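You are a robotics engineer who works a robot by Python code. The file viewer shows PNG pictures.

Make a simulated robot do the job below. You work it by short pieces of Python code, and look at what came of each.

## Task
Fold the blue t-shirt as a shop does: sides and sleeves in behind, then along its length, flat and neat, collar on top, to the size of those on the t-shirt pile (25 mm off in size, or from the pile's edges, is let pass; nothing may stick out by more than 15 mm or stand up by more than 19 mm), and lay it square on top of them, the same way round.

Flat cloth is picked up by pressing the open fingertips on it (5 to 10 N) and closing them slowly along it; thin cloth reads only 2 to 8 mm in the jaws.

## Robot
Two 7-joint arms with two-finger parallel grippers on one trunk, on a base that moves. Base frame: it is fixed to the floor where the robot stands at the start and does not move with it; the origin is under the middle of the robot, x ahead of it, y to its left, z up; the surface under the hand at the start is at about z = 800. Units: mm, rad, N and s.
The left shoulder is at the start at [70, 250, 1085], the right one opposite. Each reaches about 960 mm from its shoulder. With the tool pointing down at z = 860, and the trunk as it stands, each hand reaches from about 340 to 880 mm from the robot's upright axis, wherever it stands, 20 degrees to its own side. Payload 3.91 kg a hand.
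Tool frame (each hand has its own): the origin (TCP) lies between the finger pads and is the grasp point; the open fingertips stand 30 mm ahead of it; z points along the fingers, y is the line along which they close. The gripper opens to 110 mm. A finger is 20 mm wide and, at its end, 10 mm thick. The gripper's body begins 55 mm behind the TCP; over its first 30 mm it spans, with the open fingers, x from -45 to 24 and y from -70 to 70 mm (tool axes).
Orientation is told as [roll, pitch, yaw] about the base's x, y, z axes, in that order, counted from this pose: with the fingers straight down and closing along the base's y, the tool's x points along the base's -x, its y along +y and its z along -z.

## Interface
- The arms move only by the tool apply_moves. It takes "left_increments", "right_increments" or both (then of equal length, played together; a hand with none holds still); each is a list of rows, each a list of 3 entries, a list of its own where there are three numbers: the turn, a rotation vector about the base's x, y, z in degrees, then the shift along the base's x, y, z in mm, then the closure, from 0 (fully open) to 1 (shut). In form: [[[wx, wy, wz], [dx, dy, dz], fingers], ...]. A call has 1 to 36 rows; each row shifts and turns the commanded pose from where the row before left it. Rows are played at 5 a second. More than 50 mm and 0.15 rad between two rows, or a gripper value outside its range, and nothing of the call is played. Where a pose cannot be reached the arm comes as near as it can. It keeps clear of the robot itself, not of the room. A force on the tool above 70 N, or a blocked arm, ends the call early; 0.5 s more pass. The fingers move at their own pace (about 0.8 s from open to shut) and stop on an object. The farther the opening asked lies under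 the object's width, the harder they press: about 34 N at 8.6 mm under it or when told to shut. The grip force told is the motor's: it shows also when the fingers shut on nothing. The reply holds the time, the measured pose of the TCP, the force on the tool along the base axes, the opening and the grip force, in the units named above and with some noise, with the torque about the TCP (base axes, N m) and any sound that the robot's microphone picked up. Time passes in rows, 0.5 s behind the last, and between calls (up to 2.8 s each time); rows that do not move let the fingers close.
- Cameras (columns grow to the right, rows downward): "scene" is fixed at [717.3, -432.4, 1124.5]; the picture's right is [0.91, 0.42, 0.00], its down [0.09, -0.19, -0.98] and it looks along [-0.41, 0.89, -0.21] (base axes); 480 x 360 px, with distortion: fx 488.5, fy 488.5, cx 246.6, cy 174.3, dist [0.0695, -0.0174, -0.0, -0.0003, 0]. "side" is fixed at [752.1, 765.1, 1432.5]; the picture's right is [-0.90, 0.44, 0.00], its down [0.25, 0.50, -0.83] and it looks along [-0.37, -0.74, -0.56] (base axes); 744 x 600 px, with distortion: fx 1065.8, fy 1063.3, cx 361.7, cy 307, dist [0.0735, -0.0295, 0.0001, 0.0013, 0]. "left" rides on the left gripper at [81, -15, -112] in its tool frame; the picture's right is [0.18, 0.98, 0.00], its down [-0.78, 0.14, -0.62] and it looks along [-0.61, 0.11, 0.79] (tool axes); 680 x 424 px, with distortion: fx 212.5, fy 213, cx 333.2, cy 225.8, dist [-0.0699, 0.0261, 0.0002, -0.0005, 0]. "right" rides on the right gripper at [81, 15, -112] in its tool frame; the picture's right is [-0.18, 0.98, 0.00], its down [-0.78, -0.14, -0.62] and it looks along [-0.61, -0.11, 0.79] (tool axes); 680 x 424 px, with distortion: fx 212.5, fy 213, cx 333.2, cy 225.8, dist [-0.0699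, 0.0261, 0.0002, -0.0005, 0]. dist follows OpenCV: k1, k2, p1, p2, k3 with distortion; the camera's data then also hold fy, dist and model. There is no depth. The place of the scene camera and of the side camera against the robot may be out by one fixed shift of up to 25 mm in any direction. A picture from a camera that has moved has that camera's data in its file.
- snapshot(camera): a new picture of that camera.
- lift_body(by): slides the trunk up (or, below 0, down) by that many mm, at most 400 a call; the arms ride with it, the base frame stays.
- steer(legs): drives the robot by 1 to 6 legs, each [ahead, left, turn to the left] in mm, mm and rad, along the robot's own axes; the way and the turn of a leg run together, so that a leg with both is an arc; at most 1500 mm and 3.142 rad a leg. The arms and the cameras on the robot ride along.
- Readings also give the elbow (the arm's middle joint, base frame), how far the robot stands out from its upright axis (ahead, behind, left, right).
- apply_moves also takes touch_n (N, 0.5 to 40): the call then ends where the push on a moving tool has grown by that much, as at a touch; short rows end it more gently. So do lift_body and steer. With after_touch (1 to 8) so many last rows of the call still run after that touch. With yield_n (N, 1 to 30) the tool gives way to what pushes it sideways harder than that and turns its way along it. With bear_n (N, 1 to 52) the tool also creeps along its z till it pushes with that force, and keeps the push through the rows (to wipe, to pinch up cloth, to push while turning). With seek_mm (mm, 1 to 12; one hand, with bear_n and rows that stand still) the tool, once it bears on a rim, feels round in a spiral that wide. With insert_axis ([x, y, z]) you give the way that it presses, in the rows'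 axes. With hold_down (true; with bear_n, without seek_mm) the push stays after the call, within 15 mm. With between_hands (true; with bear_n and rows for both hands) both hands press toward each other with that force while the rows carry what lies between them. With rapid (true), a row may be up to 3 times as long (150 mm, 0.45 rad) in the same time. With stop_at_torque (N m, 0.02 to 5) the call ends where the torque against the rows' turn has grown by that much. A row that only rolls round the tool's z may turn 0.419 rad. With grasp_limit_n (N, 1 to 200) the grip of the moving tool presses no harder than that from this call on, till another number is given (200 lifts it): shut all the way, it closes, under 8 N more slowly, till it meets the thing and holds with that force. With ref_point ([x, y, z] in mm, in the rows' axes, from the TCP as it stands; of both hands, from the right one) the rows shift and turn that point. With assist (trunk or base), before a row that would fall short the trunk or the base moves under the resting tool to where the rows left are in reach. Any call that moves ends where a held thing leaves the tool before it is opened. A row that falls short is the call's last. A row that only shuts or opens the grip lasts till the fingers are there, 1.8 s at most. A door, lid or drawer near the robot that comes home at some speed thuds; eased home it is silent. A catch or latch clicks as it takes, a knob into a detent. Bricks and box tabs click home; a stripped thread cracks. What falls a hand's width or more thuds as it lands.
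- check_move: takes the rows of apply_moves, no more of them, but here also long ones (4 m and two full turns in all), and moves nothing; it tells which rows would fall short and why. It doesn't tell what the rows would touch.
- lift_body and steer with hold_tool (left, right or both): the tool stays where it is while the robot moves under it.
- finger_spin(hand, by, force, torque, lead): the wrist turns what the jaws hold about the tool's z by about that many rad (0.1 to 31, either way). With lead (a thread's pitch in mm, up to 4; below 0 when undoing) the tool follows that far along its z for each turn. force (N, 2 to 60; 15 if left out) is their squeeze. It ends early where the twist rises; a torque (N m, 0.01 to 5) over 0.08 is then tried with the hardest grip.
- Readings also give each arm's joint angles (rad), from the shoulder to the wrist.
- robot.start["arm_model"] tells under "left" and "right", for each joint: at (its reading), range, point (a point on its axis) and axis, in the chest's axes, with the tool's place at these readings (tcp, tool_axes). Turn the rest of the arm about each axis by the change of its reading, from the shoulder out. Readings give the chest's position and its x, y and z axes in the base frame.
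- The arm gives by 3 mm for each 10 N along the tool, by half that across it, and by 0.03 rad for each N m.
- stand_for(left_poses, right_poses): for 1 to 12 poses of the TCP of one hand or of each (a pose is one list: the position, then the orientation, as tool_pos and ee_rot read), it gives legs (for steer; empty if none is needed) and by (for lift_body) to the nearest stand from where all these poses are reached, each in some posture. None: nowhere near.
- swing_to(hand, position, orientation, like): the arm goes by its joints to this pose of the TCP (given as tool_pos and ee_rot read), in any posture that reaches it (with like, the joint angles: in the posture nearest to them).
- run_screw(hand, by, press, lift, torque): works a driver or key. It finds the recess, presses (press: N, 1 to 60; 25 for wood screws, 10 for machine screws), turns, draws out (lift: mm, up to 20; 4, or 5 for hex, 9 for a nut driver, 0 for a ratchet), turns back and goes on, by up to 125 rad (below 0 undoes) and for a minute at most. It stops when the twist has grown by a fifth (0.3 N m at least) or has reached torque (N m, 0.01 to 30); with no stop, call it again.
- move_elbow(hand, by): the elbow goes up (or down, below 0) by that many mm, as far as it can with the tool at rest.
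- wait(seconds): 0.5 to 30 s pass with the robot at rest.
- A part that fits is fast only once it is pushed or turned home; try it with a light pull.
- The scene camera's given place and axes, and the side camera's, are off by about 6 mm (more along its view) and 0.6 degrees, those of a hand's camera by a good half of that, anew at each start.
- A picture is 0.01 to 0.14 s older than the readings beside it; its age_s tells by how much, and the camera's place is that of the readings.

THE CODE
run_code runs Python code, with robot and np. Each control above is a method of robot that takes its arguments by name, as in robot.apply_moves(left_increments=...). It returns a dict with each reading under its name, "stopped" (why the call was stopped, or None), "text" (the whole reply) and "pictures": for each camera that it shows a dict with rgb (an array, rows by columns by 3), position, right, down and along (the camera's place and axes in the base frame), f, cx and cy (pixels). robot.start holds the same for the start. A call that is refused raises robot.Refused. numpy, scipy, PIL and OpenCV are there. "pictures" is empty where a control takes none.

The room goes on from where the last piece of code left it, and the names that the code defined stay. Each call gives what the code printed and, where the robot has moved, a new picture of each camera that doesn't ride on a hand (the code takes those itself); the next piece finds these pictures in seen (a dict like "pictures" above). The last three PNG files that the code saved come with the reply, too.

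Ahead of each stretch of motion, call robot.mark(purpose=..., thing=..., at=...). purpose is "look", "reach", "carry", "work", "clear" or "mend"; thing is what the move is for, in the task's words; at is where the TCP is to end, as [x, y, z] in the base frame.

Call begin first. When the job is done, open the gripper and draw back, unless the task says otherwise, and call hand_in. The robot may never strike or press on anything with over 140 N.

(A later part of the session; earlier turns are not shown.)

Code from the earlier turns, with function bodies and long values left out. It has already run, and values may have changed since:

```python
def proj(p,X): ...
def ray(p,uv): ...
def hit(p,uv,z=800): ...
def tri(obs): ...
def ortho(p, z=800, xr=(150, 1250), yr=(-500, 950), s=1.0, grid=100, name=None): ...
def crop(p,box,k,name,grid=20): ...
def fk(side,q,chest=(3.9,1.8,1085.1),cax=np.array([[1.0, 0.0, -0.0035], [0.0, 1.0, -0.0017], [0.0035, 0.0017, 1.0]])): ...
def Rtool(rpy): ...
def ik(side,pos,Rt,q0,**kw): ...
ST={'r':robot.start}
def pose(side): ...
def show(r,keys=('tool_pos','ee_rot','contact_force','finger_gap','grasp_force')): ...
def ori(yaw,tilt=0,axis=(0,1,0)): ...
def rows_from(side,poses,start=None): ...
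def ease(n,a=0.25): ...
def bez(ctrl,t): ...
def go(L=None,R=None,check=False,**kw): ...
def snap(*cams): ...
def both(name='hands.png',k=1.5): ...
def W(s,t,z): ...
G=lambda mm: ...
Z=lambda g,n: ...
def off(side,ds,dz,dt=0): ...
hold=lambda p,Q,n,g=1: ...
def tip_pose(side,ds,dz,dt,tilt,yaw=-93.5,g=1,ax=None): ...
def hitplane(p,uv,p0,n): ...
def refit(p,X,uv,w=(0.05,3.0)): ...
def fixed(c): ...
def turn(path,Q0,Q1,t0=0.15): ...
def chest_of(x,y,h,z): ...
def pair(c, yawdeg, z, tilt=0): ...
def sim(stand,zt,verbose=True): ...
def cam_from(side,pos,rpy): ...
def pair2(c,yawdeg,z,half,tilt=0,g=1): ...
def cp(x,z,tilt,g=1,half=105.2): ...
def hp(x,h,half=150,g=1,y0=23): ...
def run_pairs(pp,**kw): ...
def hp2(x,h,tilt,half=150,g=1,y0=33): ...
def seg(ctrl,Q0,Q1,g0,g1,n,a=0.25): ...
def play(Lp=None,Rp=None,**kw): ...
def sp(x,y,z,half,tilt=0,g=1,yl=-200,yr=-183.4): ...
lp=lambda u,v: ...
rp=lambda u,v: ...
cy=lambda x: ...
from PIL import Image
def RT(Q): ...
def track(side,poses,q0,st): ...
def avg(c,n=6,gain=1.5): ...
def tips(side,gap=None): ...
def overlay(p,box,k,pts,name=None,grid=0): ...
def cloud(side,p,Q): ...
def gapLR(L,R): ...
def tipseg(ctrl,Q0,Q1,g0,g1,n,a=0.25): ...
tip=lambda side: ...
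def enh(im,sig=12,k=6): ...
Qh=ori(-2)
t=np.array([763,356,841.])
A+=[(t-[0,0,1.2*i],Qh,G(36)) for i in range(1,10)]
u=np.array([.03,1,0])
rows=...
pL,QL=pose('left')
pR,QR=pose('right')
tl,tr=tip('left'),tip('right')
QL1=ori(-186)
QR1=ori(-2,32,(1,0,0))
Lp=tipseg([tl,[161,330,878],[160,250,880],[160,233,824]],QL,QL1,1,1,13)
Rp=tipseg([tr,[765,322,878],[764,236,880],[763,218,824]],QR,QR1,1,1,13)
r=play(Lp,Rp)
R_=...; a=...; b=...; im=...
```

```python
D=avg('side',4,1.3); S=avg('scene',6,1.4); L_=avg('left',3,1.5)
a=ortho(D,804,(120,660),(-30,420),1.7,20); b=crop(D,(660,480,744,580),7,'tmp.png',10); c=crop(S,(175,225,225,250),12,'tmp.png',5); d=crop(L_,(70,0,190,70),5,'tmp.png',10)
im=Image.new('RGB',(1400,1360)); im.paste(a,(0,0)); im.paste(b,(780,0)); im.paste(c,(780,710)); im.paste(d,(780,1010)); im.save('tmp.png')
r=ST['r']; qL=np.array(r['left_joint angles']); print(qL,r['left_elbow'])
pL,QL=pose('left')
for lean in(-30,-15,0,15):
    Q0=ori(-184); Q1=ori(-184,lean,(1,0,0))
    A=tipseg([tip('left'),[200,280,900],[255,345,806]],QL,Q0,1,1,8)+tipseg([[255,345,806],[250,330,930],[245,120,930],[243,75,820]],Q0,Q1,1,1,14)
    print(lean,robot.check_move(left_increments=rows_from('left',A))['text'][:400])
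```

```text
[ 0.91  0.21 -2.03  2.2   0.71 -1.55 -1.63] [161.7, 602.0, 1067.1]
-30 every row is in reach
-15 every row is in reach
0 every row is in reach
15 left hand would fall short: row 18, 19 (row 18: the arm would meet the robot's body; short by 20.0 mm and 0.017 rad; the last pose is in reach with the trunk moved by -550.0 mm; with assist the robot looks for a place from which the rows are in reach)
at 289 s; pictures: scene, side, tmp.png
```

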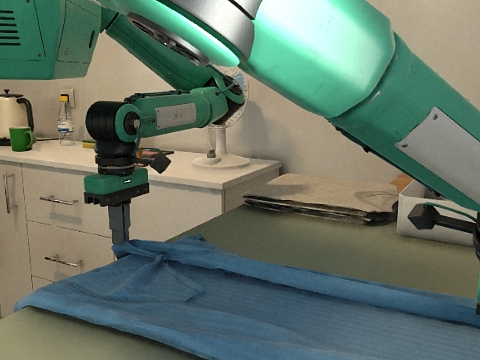

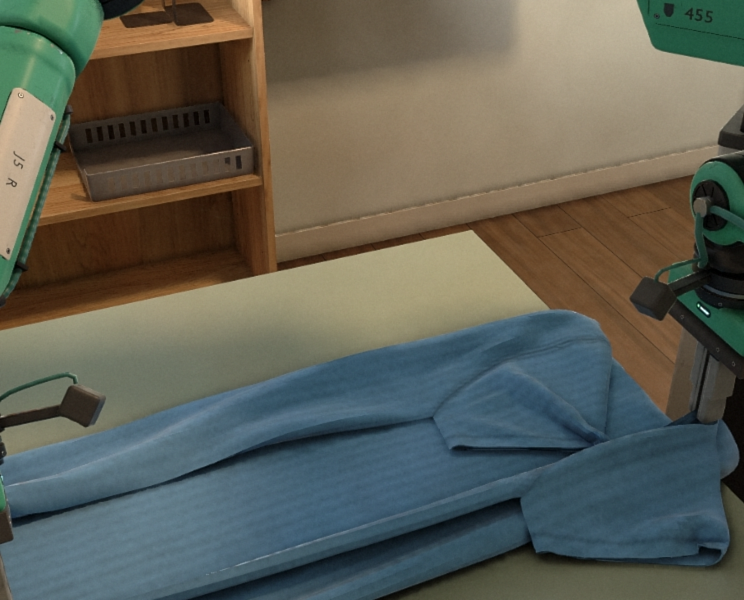

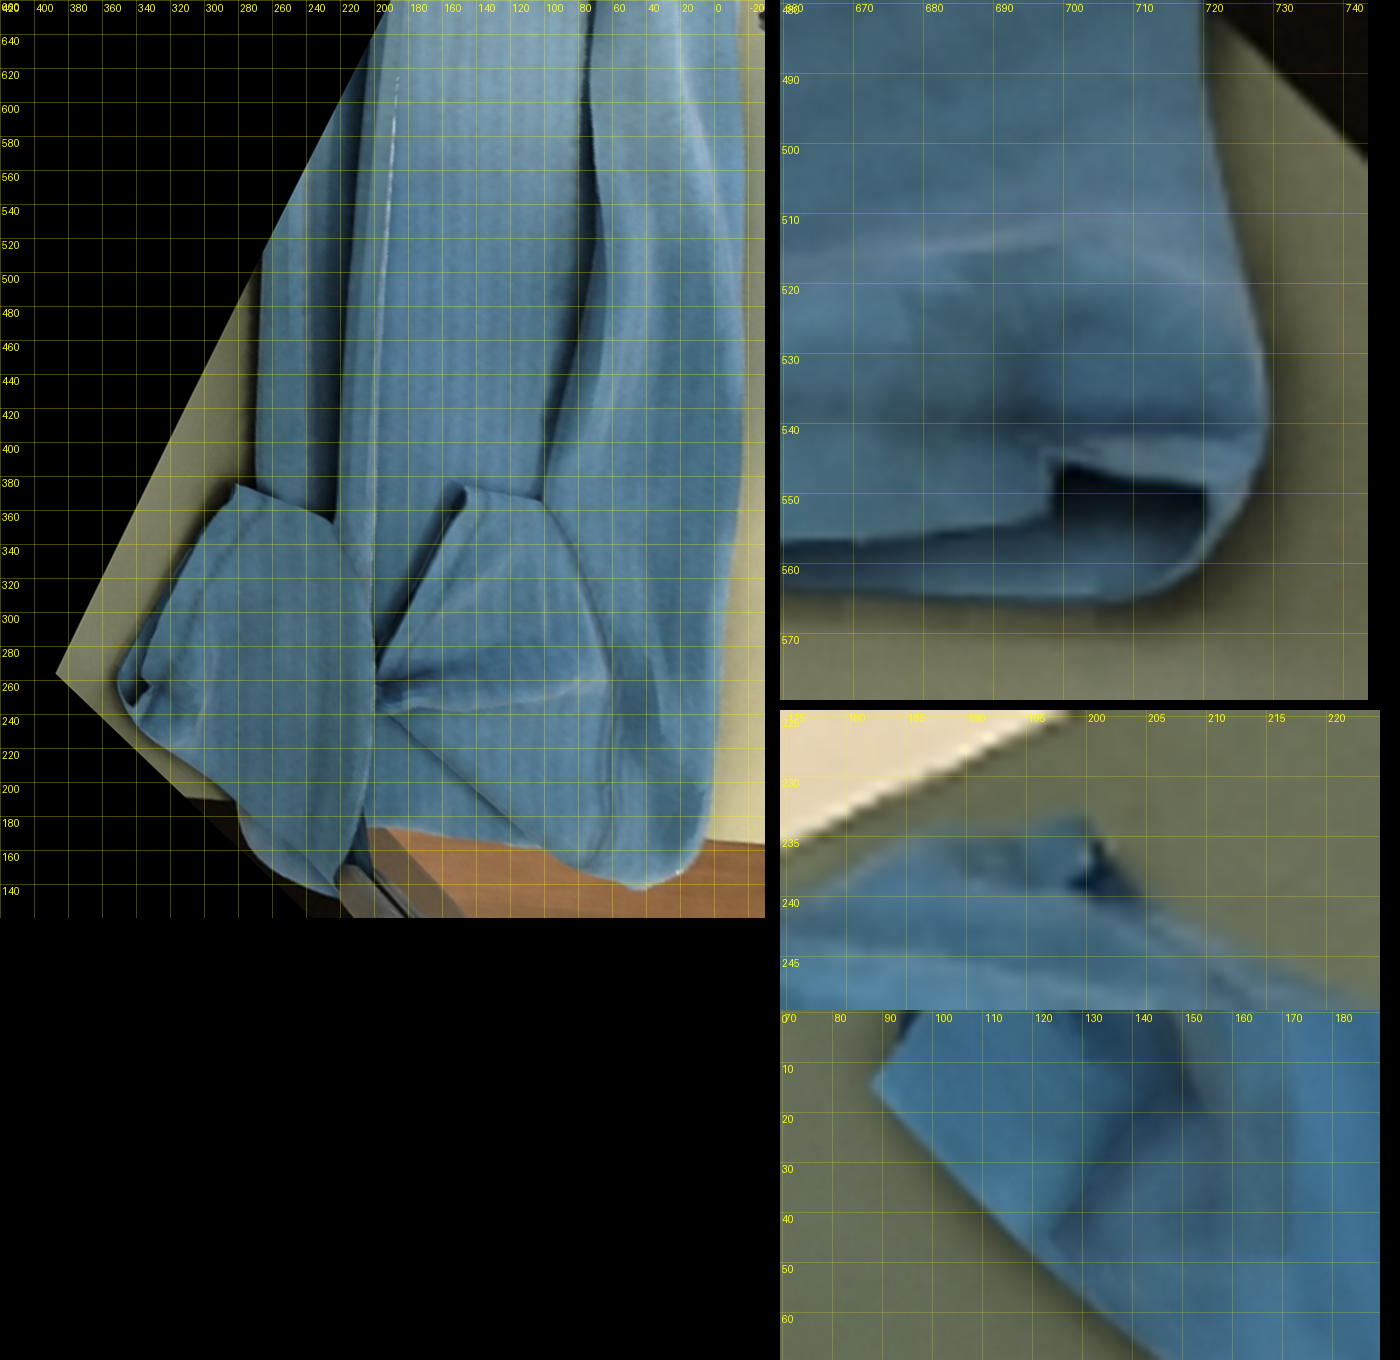

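```python
pL,QL=pose('left')
p1=pL+[0,-2,-4]
A=[(p1,QL,1),(p1,QL,G(16)),(p1+[0,0,3],QL,G(28))]
Q0=ori(-182); hov=np.array([250,355,875.])
B=seg([p1+[0,0,3],p1+[0,0,75],[235,335,935],hov],QL,Q0,G(28),G(44),9)
robot.mark(purpose='reach',thing='blue t-shirt, left sleeve tip',at=[250,355,836])
r=play(A+B,None)
L_=avg('left',3,1.6); S=avg('scene',2,1.3)
a=ortho(L_,812,(140,380),(180,440),3.3,20); b=crop(L_,(200,60,480,260),3,'tmp.png',20)
im=Image.new('RGB',(1700,800)); im.paste(a,(0,0)); im.paste(b,(860,0)); im.save('tmp.png')
crop(S,(0,170,480,360),3,'c1.png',0)
```

```text
stopped None t 291.8
left tool_pos=[250.3, 355.7, 875.0] ee_rot=[-0.002, -0.002, 3.114] contact_force=[-0.4, -0.2, -0.4] finger_gap=44.5 grasp_force=0.1
right tool_pos=[763.3, 201.8, 849.3] ee_rot=[0.562, 0.023, -0.033] contact_force=[-0.4, 0.8, 0.0] finger_gap=2.3 grasp_force=26.4
at 292 s; pictures: scene, side, tmp.png, c1.png
```

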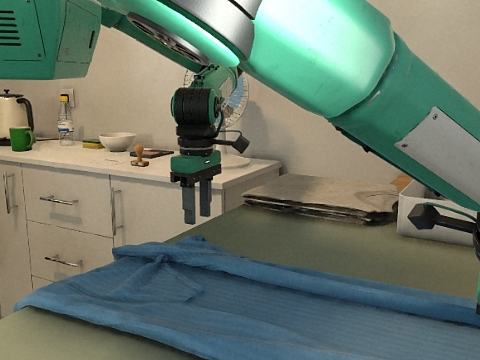

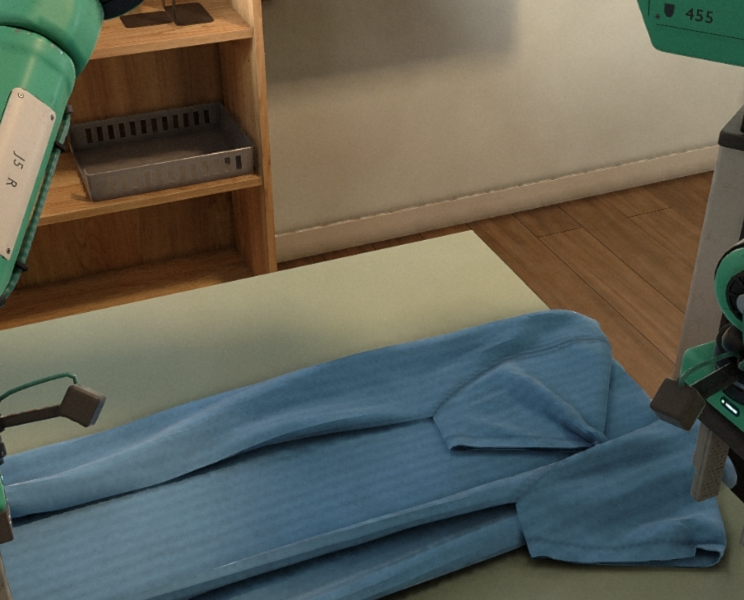

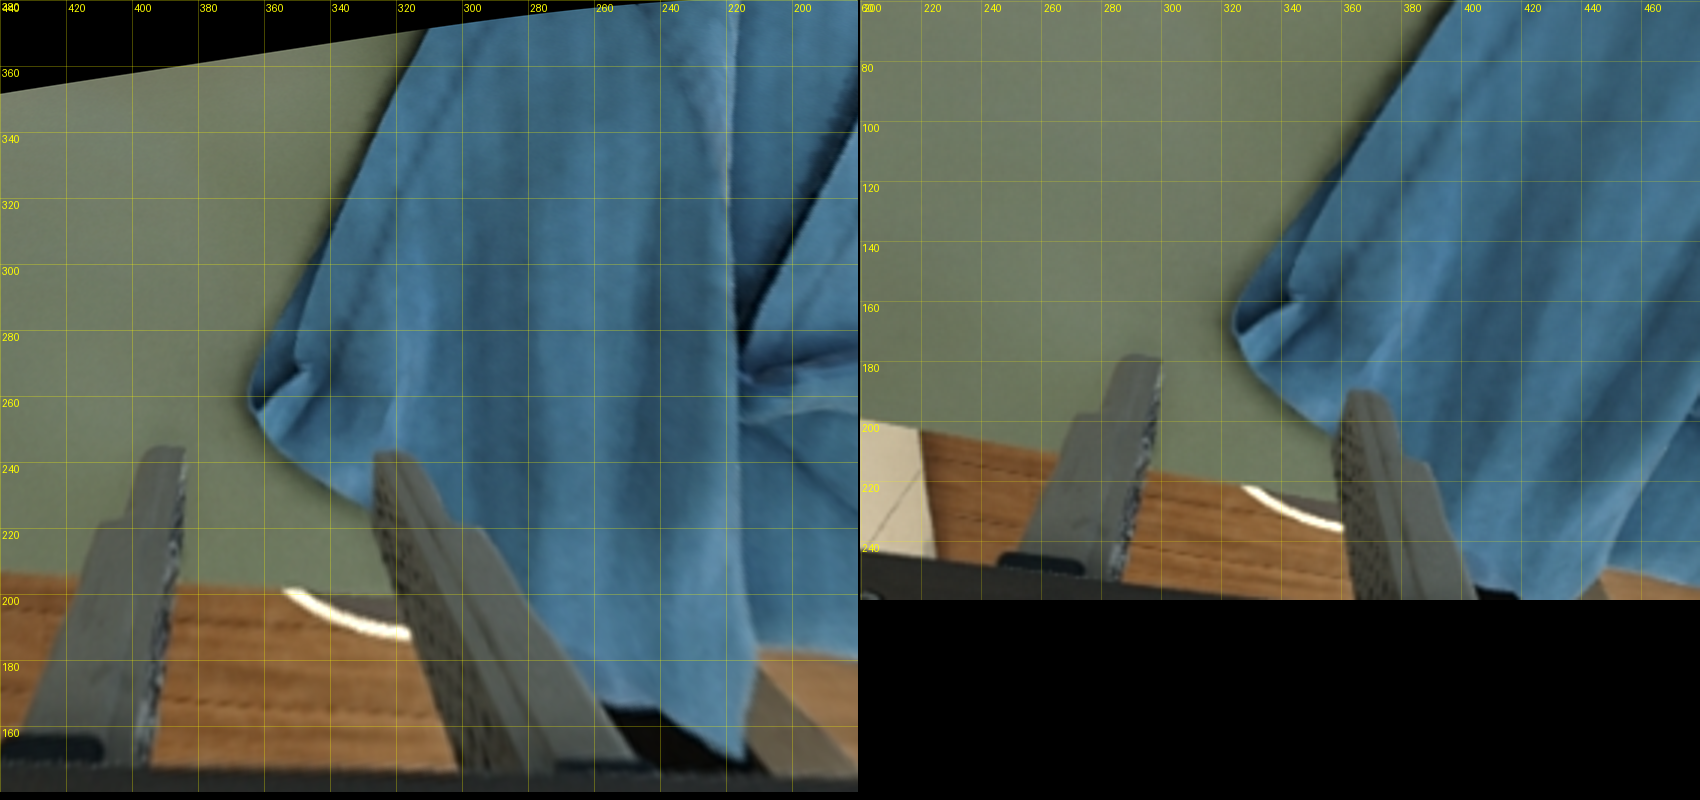

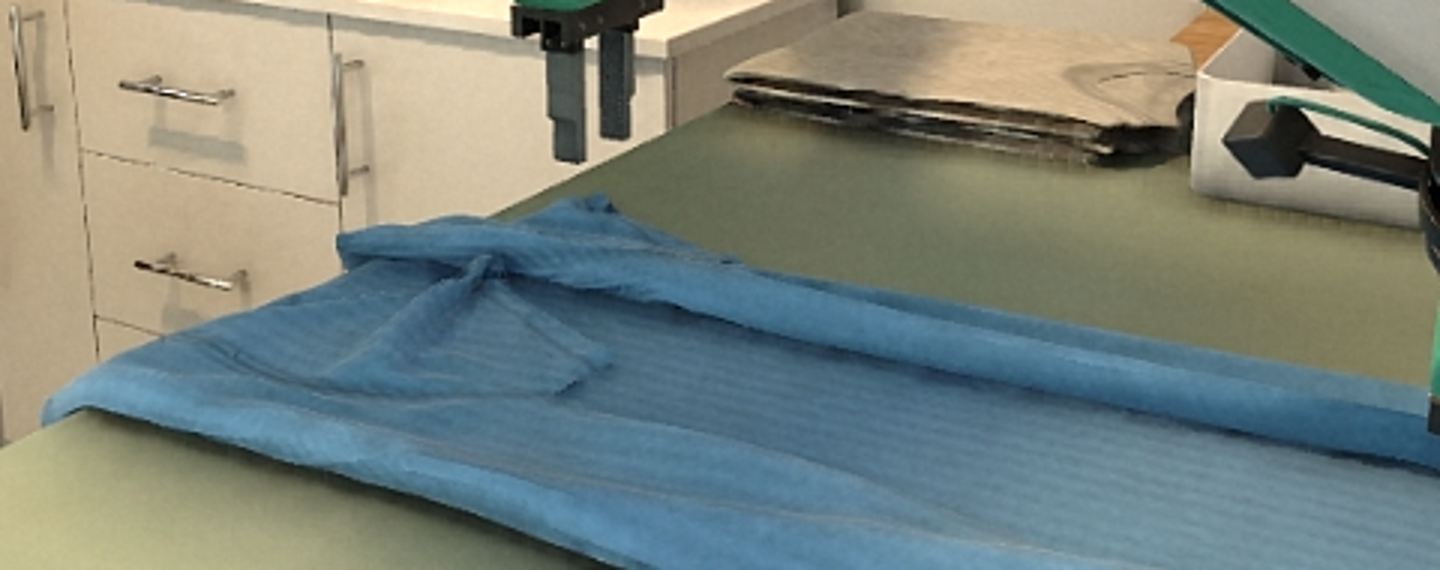

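```python
pL,QL=pose('left'); Q0=ori(-182)
t=np.array([259,358,841.])
A=seg([pL,[259,358,862],t],QL,Q0,G(44),G(42),3)
A+=[(t-[0,0,1.3*i],Q0,G(42)) for i in range(1,10)]
r=play(A,None,touch_n=3)
robot.mark(purpose='work',thing='blue t-shirt, left sleeve',at=[245,85,850])
rows=[[[0,0,0],[0,-3,0.3 if i==0 else 0],G(g)] for i,g in enumerate((35,28,21,14,8))]+[[[0,0,0],[0,-1,0.3],1],[[0,0,0],[0,0,0],1],[[0,0,0],[0,-1,8],1],[[0,0,0],[0,-2,12],1]]
if r['stopped']:
    r=robot.apply_moves(left_increments=rows); ST['r']=r; show(r)
L_=avg('left',2,1.6); S=avg('scene',2,1.3)
crop(L_,(200,40,520,260),4,'tmp.png',0)
crop(S,(100,180,280,290),6,'c1.png',0)
```

```text
stopped stopped in row 11 (left hand): the force on the tool changed by as much as was asked; the commanded pose now lies on the row's line, as far along as the tool got t 295.4
left tool_pos=[258.3, 357.6, 833.3] ee_rot=[0.0, -0.002, 3.105] contact_force=[0.0, -0.6, 2.1] finger_gap=41.4 grasp_force=0.3
right tool_pos=[763.3, 201.8, 849.2] ee_rot=[0.562, 0.023, -0.033] contact_force=[-0.3, 0.8, 0.2] finger_gap=2.3 grasp_force=26.0
stopped None t 297.9
left tool_pos=[258.3, 338.9, 853.7] ee_rot=[0.005, 0.002, 3.107] contact_force=[-0.2, -0.4, -0.4] finger_gap=2.7 grasp_force=28.1
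right tool_pos=[763.3, 201.7, 849.3] ee_rot=[0.562, 0.023, -0.033] contact_force=[-0.3, 0.7, 0.3] finger_gap=2.3 grasp_force=26.7
at 300 s; pictures: scene, side, tmp.png, c1.png
```

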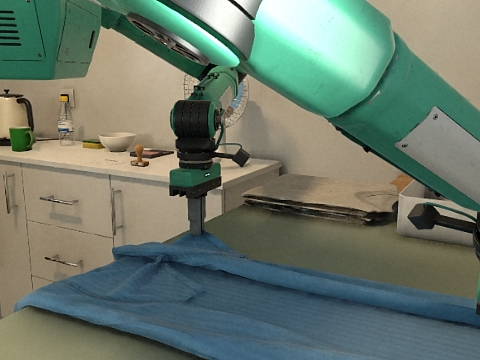

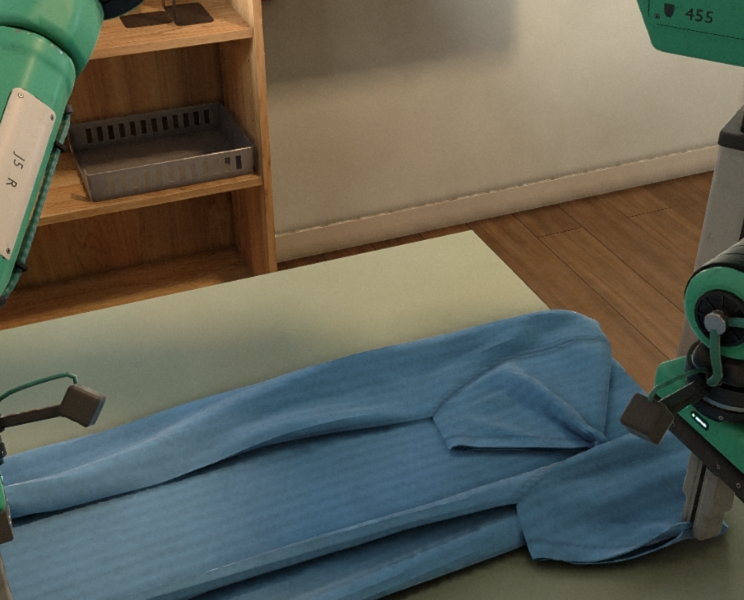

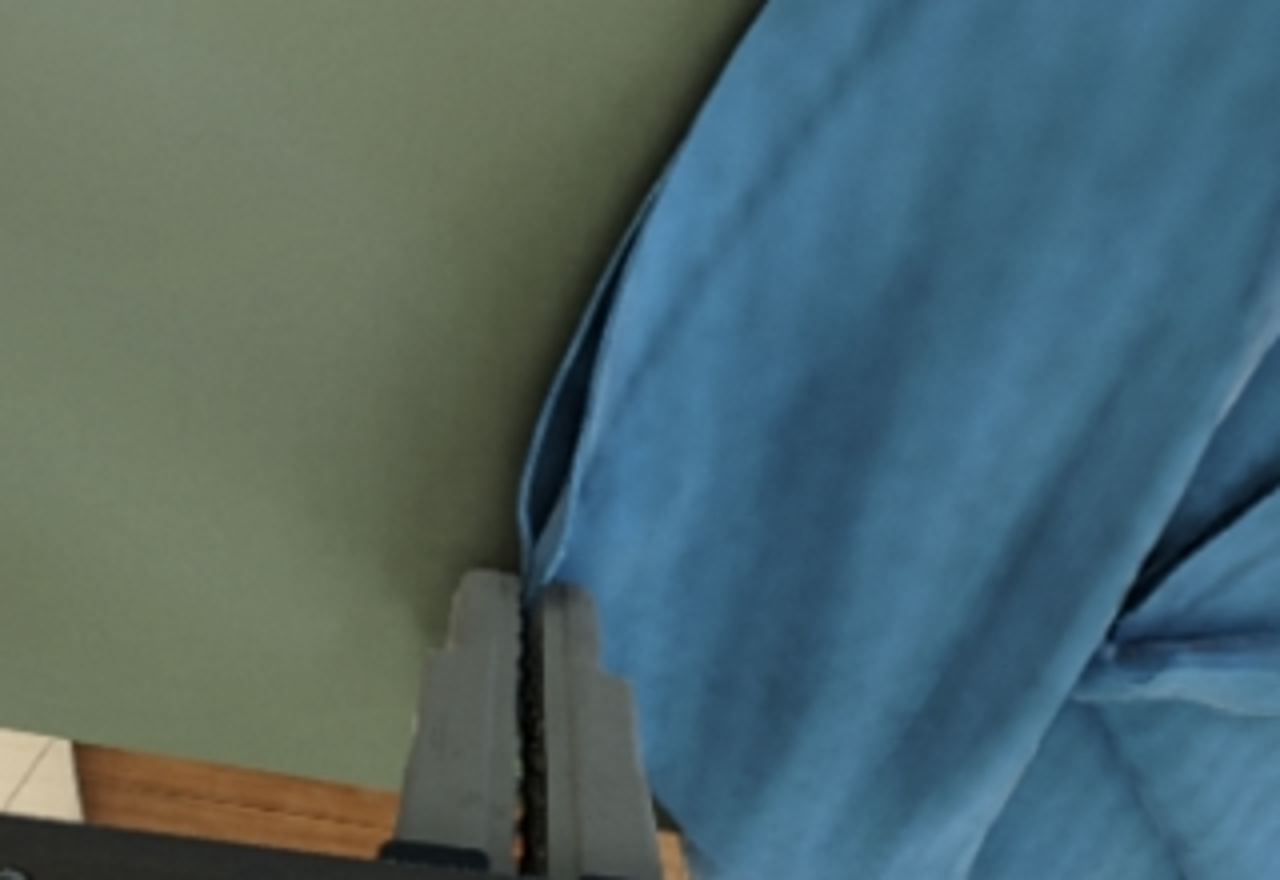

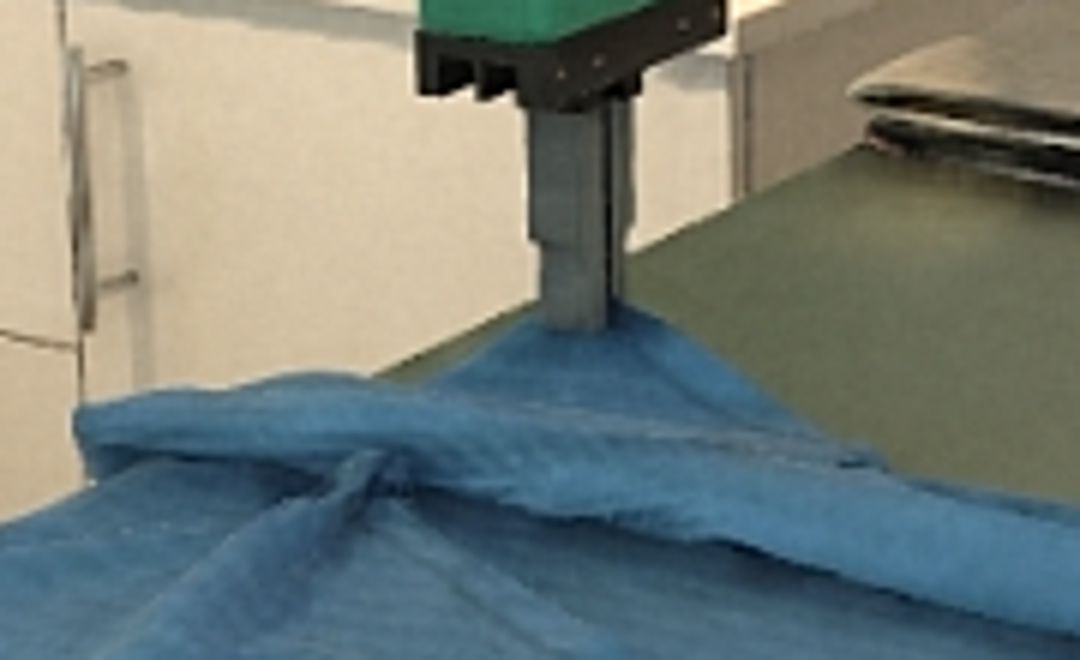

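```python
pL,QL=pose('left'); tl=tip('left')
Q1=ori(-182,-5,(1,0,0))
A=tipseg([tl,[257,325,945],[252,170,960],[250,90,830]],QL,Q1,1,1,15)
r=play(A,None)
if r:
    D=avg('side',2,1.3); S=avg('scene',3,1.3); L_=avg('left',2,1.5)
    a=ortho(D,810,(120,780),(-50,380),1.6,50); b=ortho(L_,815,(100,380),(-40,380),2.2,20)
    im=Image.new('RGB',(a.width+b.width,1060)); im.paste(a,(0,0)); im.paste(b,(a.width,0)); im.save('o1.png')
    crop(S,(0,170,480,360),3,'c1.png',0); crop(D,(0,260,744,600),2,'tmp.png',0)
```

```text
stopped None t 307.1
left tool_pos=[249.7, 92.4, 859.5] ee_rot=[0.082, 0.005, 3.105] contact_force=[0.3, 0.4, -0.2] finger_gap=2.7 grasp_force=27.7
right tool_pos=[763.3, 201.8, 849.3] ee_rot=[0.562, 0.023, -0.033] contact_force=[-0.1, 0.8, 0.2] finger_gap=2.3 grasp_force=26.0
at 311 s; pictures: scene, side, o1.png, c1.png, tmp.png
```

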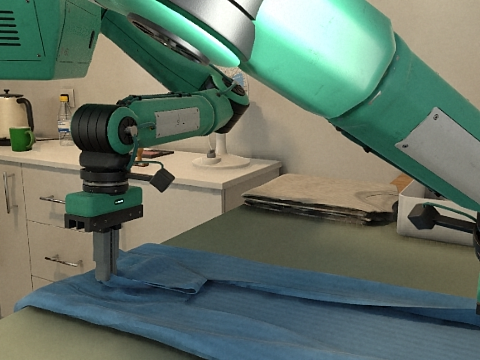

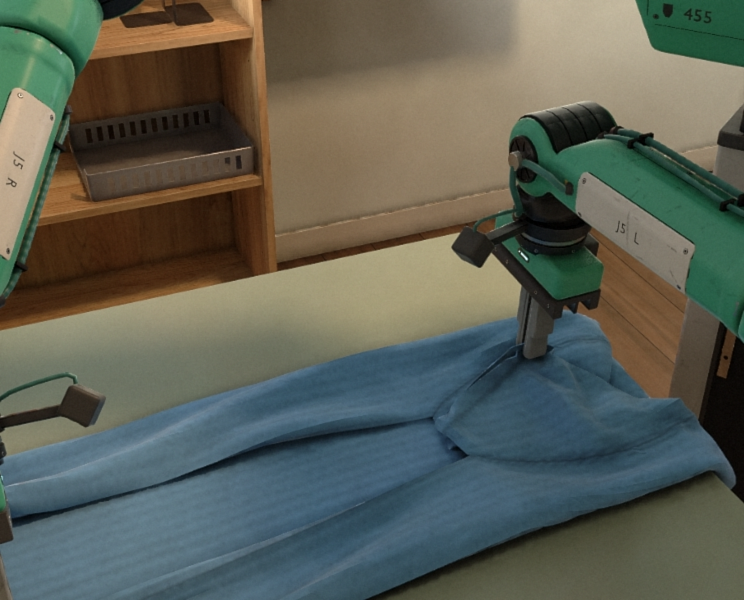

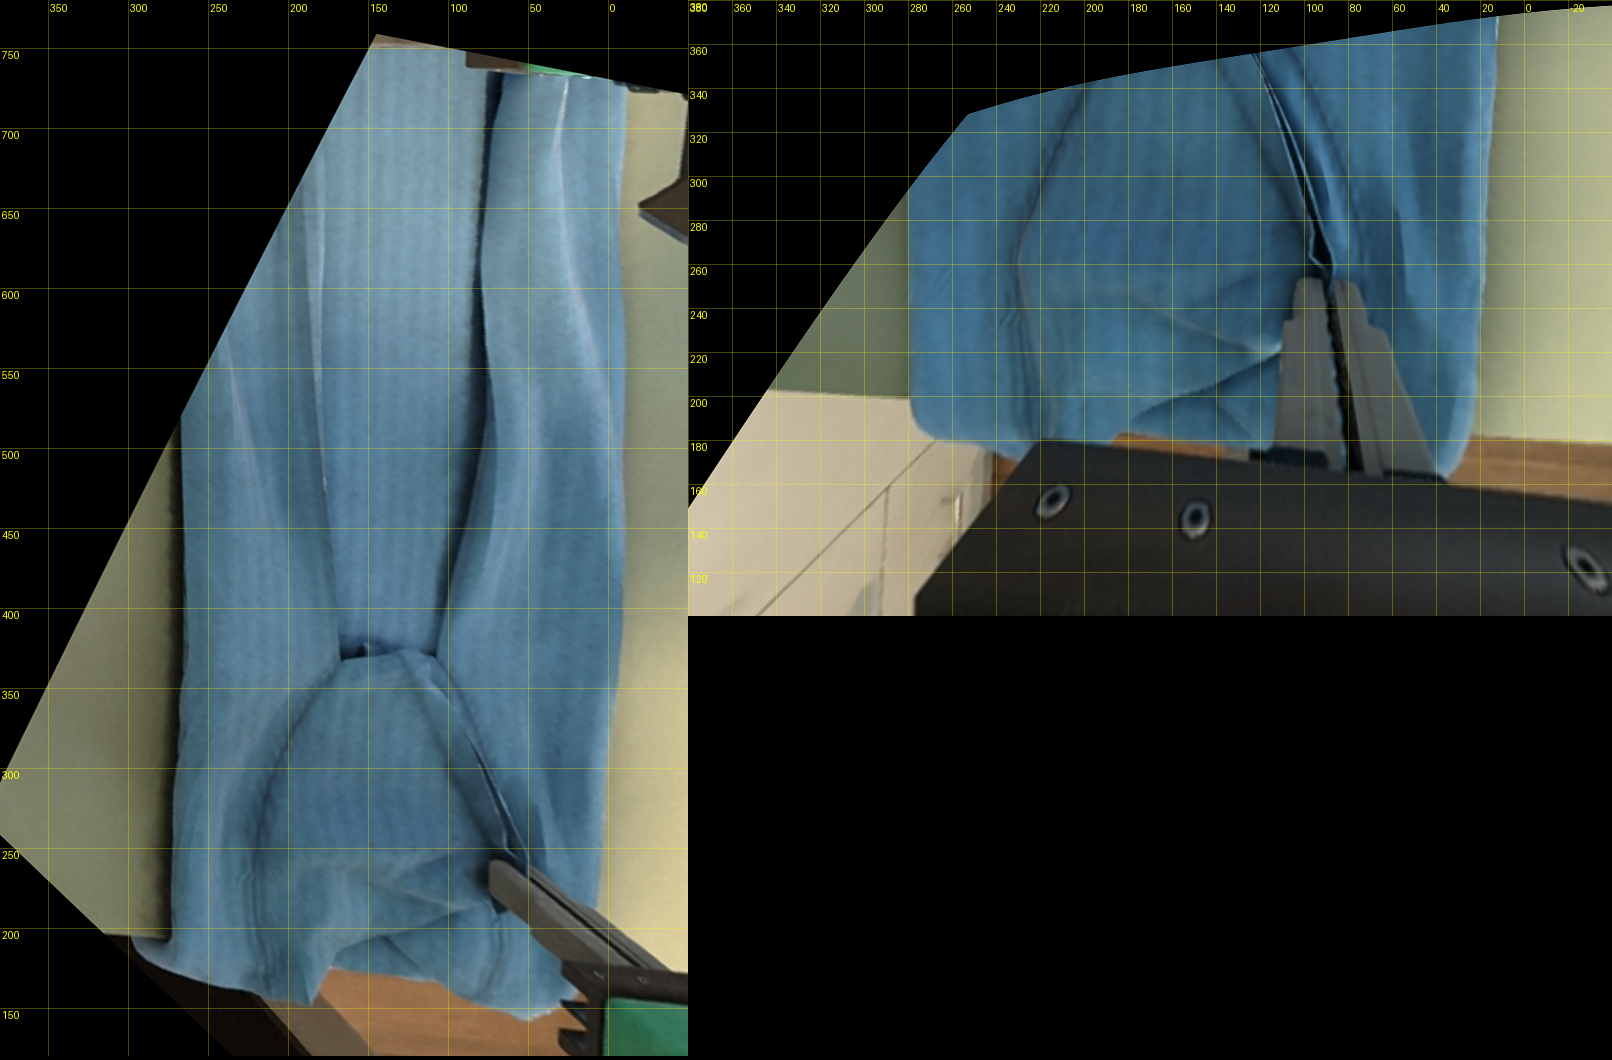

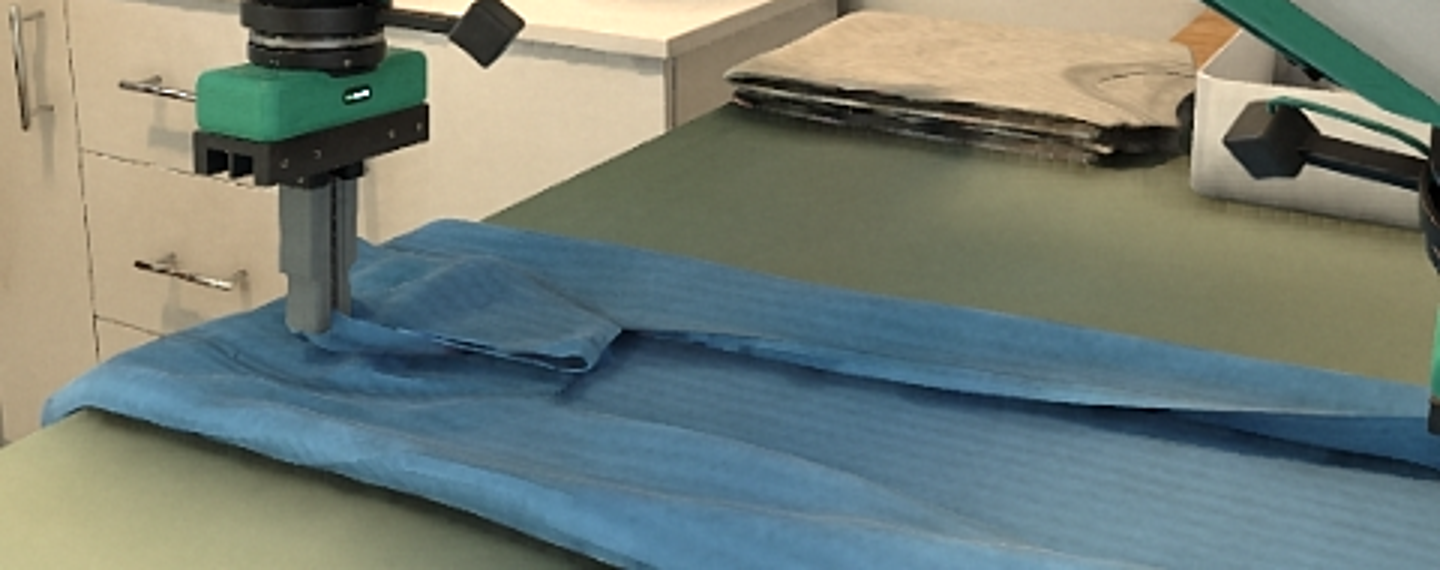

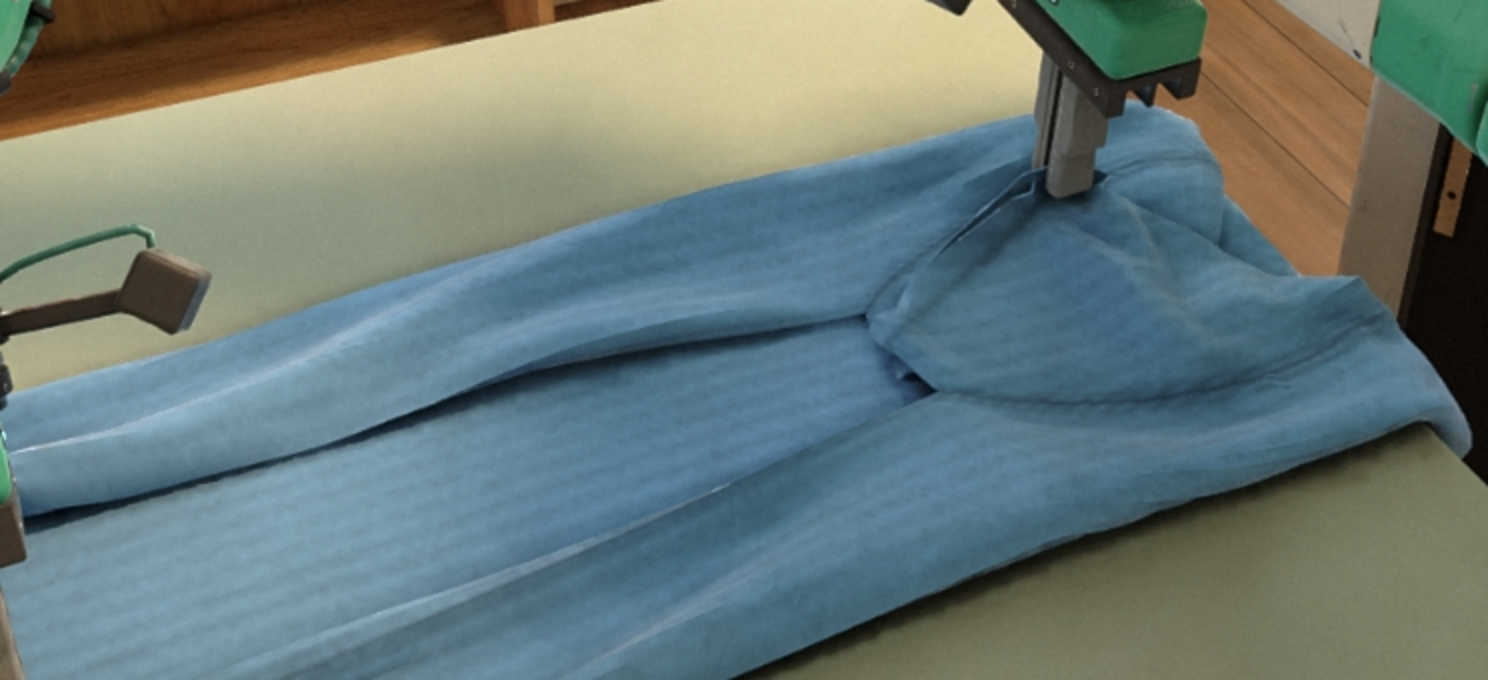

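```python
pL,QL=pose('left'); pR,QR=pose('right'); tl,tr=tip('left'),tip('right')
def at(t,Q,g): return (np.array(t,float)-30*Q.apply([0,0,-1]),Q,g)
Qa=ori(-182,0)
Lp=[at([254,89,826],QL,1),at([257,87,822],ori(-182,-2,(1,0,0)),1),at([257,84,823],Qa,G(16)),at([257,78,825],Qa,G(24)),at([257,66,828],Qa,G(24)),at([257,54,834],Qa,G(24))]
rl=lambda a:ori(-2,a,(1,0,0))
Rp=[at([763,217,819],rl(33),1),at([763,215,815],rl(34),1),at([763,211,818],rl(32),G(16)),at([763,199,818],rl(25),G(24)),at([763,181,817],rl(17),G(24)),at([763,160,819],rl(10),G(24))]
robot.mark(purpose='clear',thing='blue t-shirt, left sleeve and side',at=[257,54,864])
Qg=ori(-92)
Lq=seg([Lp[-1][0],Lp[-1][0]+[0,-5,90],[400,200,1000],[520,250,1000]],Qa,Qg,G(24),G(44),14,0.2)
Rq=seg([Rp[-1][0],Rp[-1][0]+[0,-50,50],[730,45,980],[690,39,1000]],rl(10),Qg,G(24),G(44),14,0.2)
Lq=turn(Lq,Qa,Qg,0.08); Rq=turn(Rq,rl(10),Qg,0.08)
print(min(gapLR(a,b) for a,b in zip(Lp+Lq,Rp+Rq)))
r=play(Lp+Lq,Rp+Rq)
if r:
    D=avg('side',2,1.3); S=avg('scene',3,1.3); L_=avg('left',2,1.5); R_=avg('right',2,1.4)
    a=ortho(D,812,(120,820),(-50,380),1.5,50); b=ortho(R_,812,(120,820),(-50,380),1.5,50)
    im=Image.new('RGB',(a.width+b.width,a.height)); im.paste(a,(0,0)); im.paste(b,(a.width,0)); im.save('o1.png')
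    crop(S,(0,170,480,360),3,'c1.png',0); both()
```

```text
108.10022227820309
stopped None t 315.9
left tool_pos=[520.9, 250.6, 1000.5] ee_rot=[0.002, 0.002, -1.606] contact_force=[-0.2, -0.2, -0.3] finger_gap=42.6 grasp_force=0.0
right tool_pos=[690.3, 38.8, 1000.5] ee_rot=[-0.004, 0.001, -1.6] contact_force=[0.5, 0.5, 0.2] finger_gap=42.6 grasp_force=0.1
at 316 s; pictures: scene, side, o1.png, c1.png, hands.png
```

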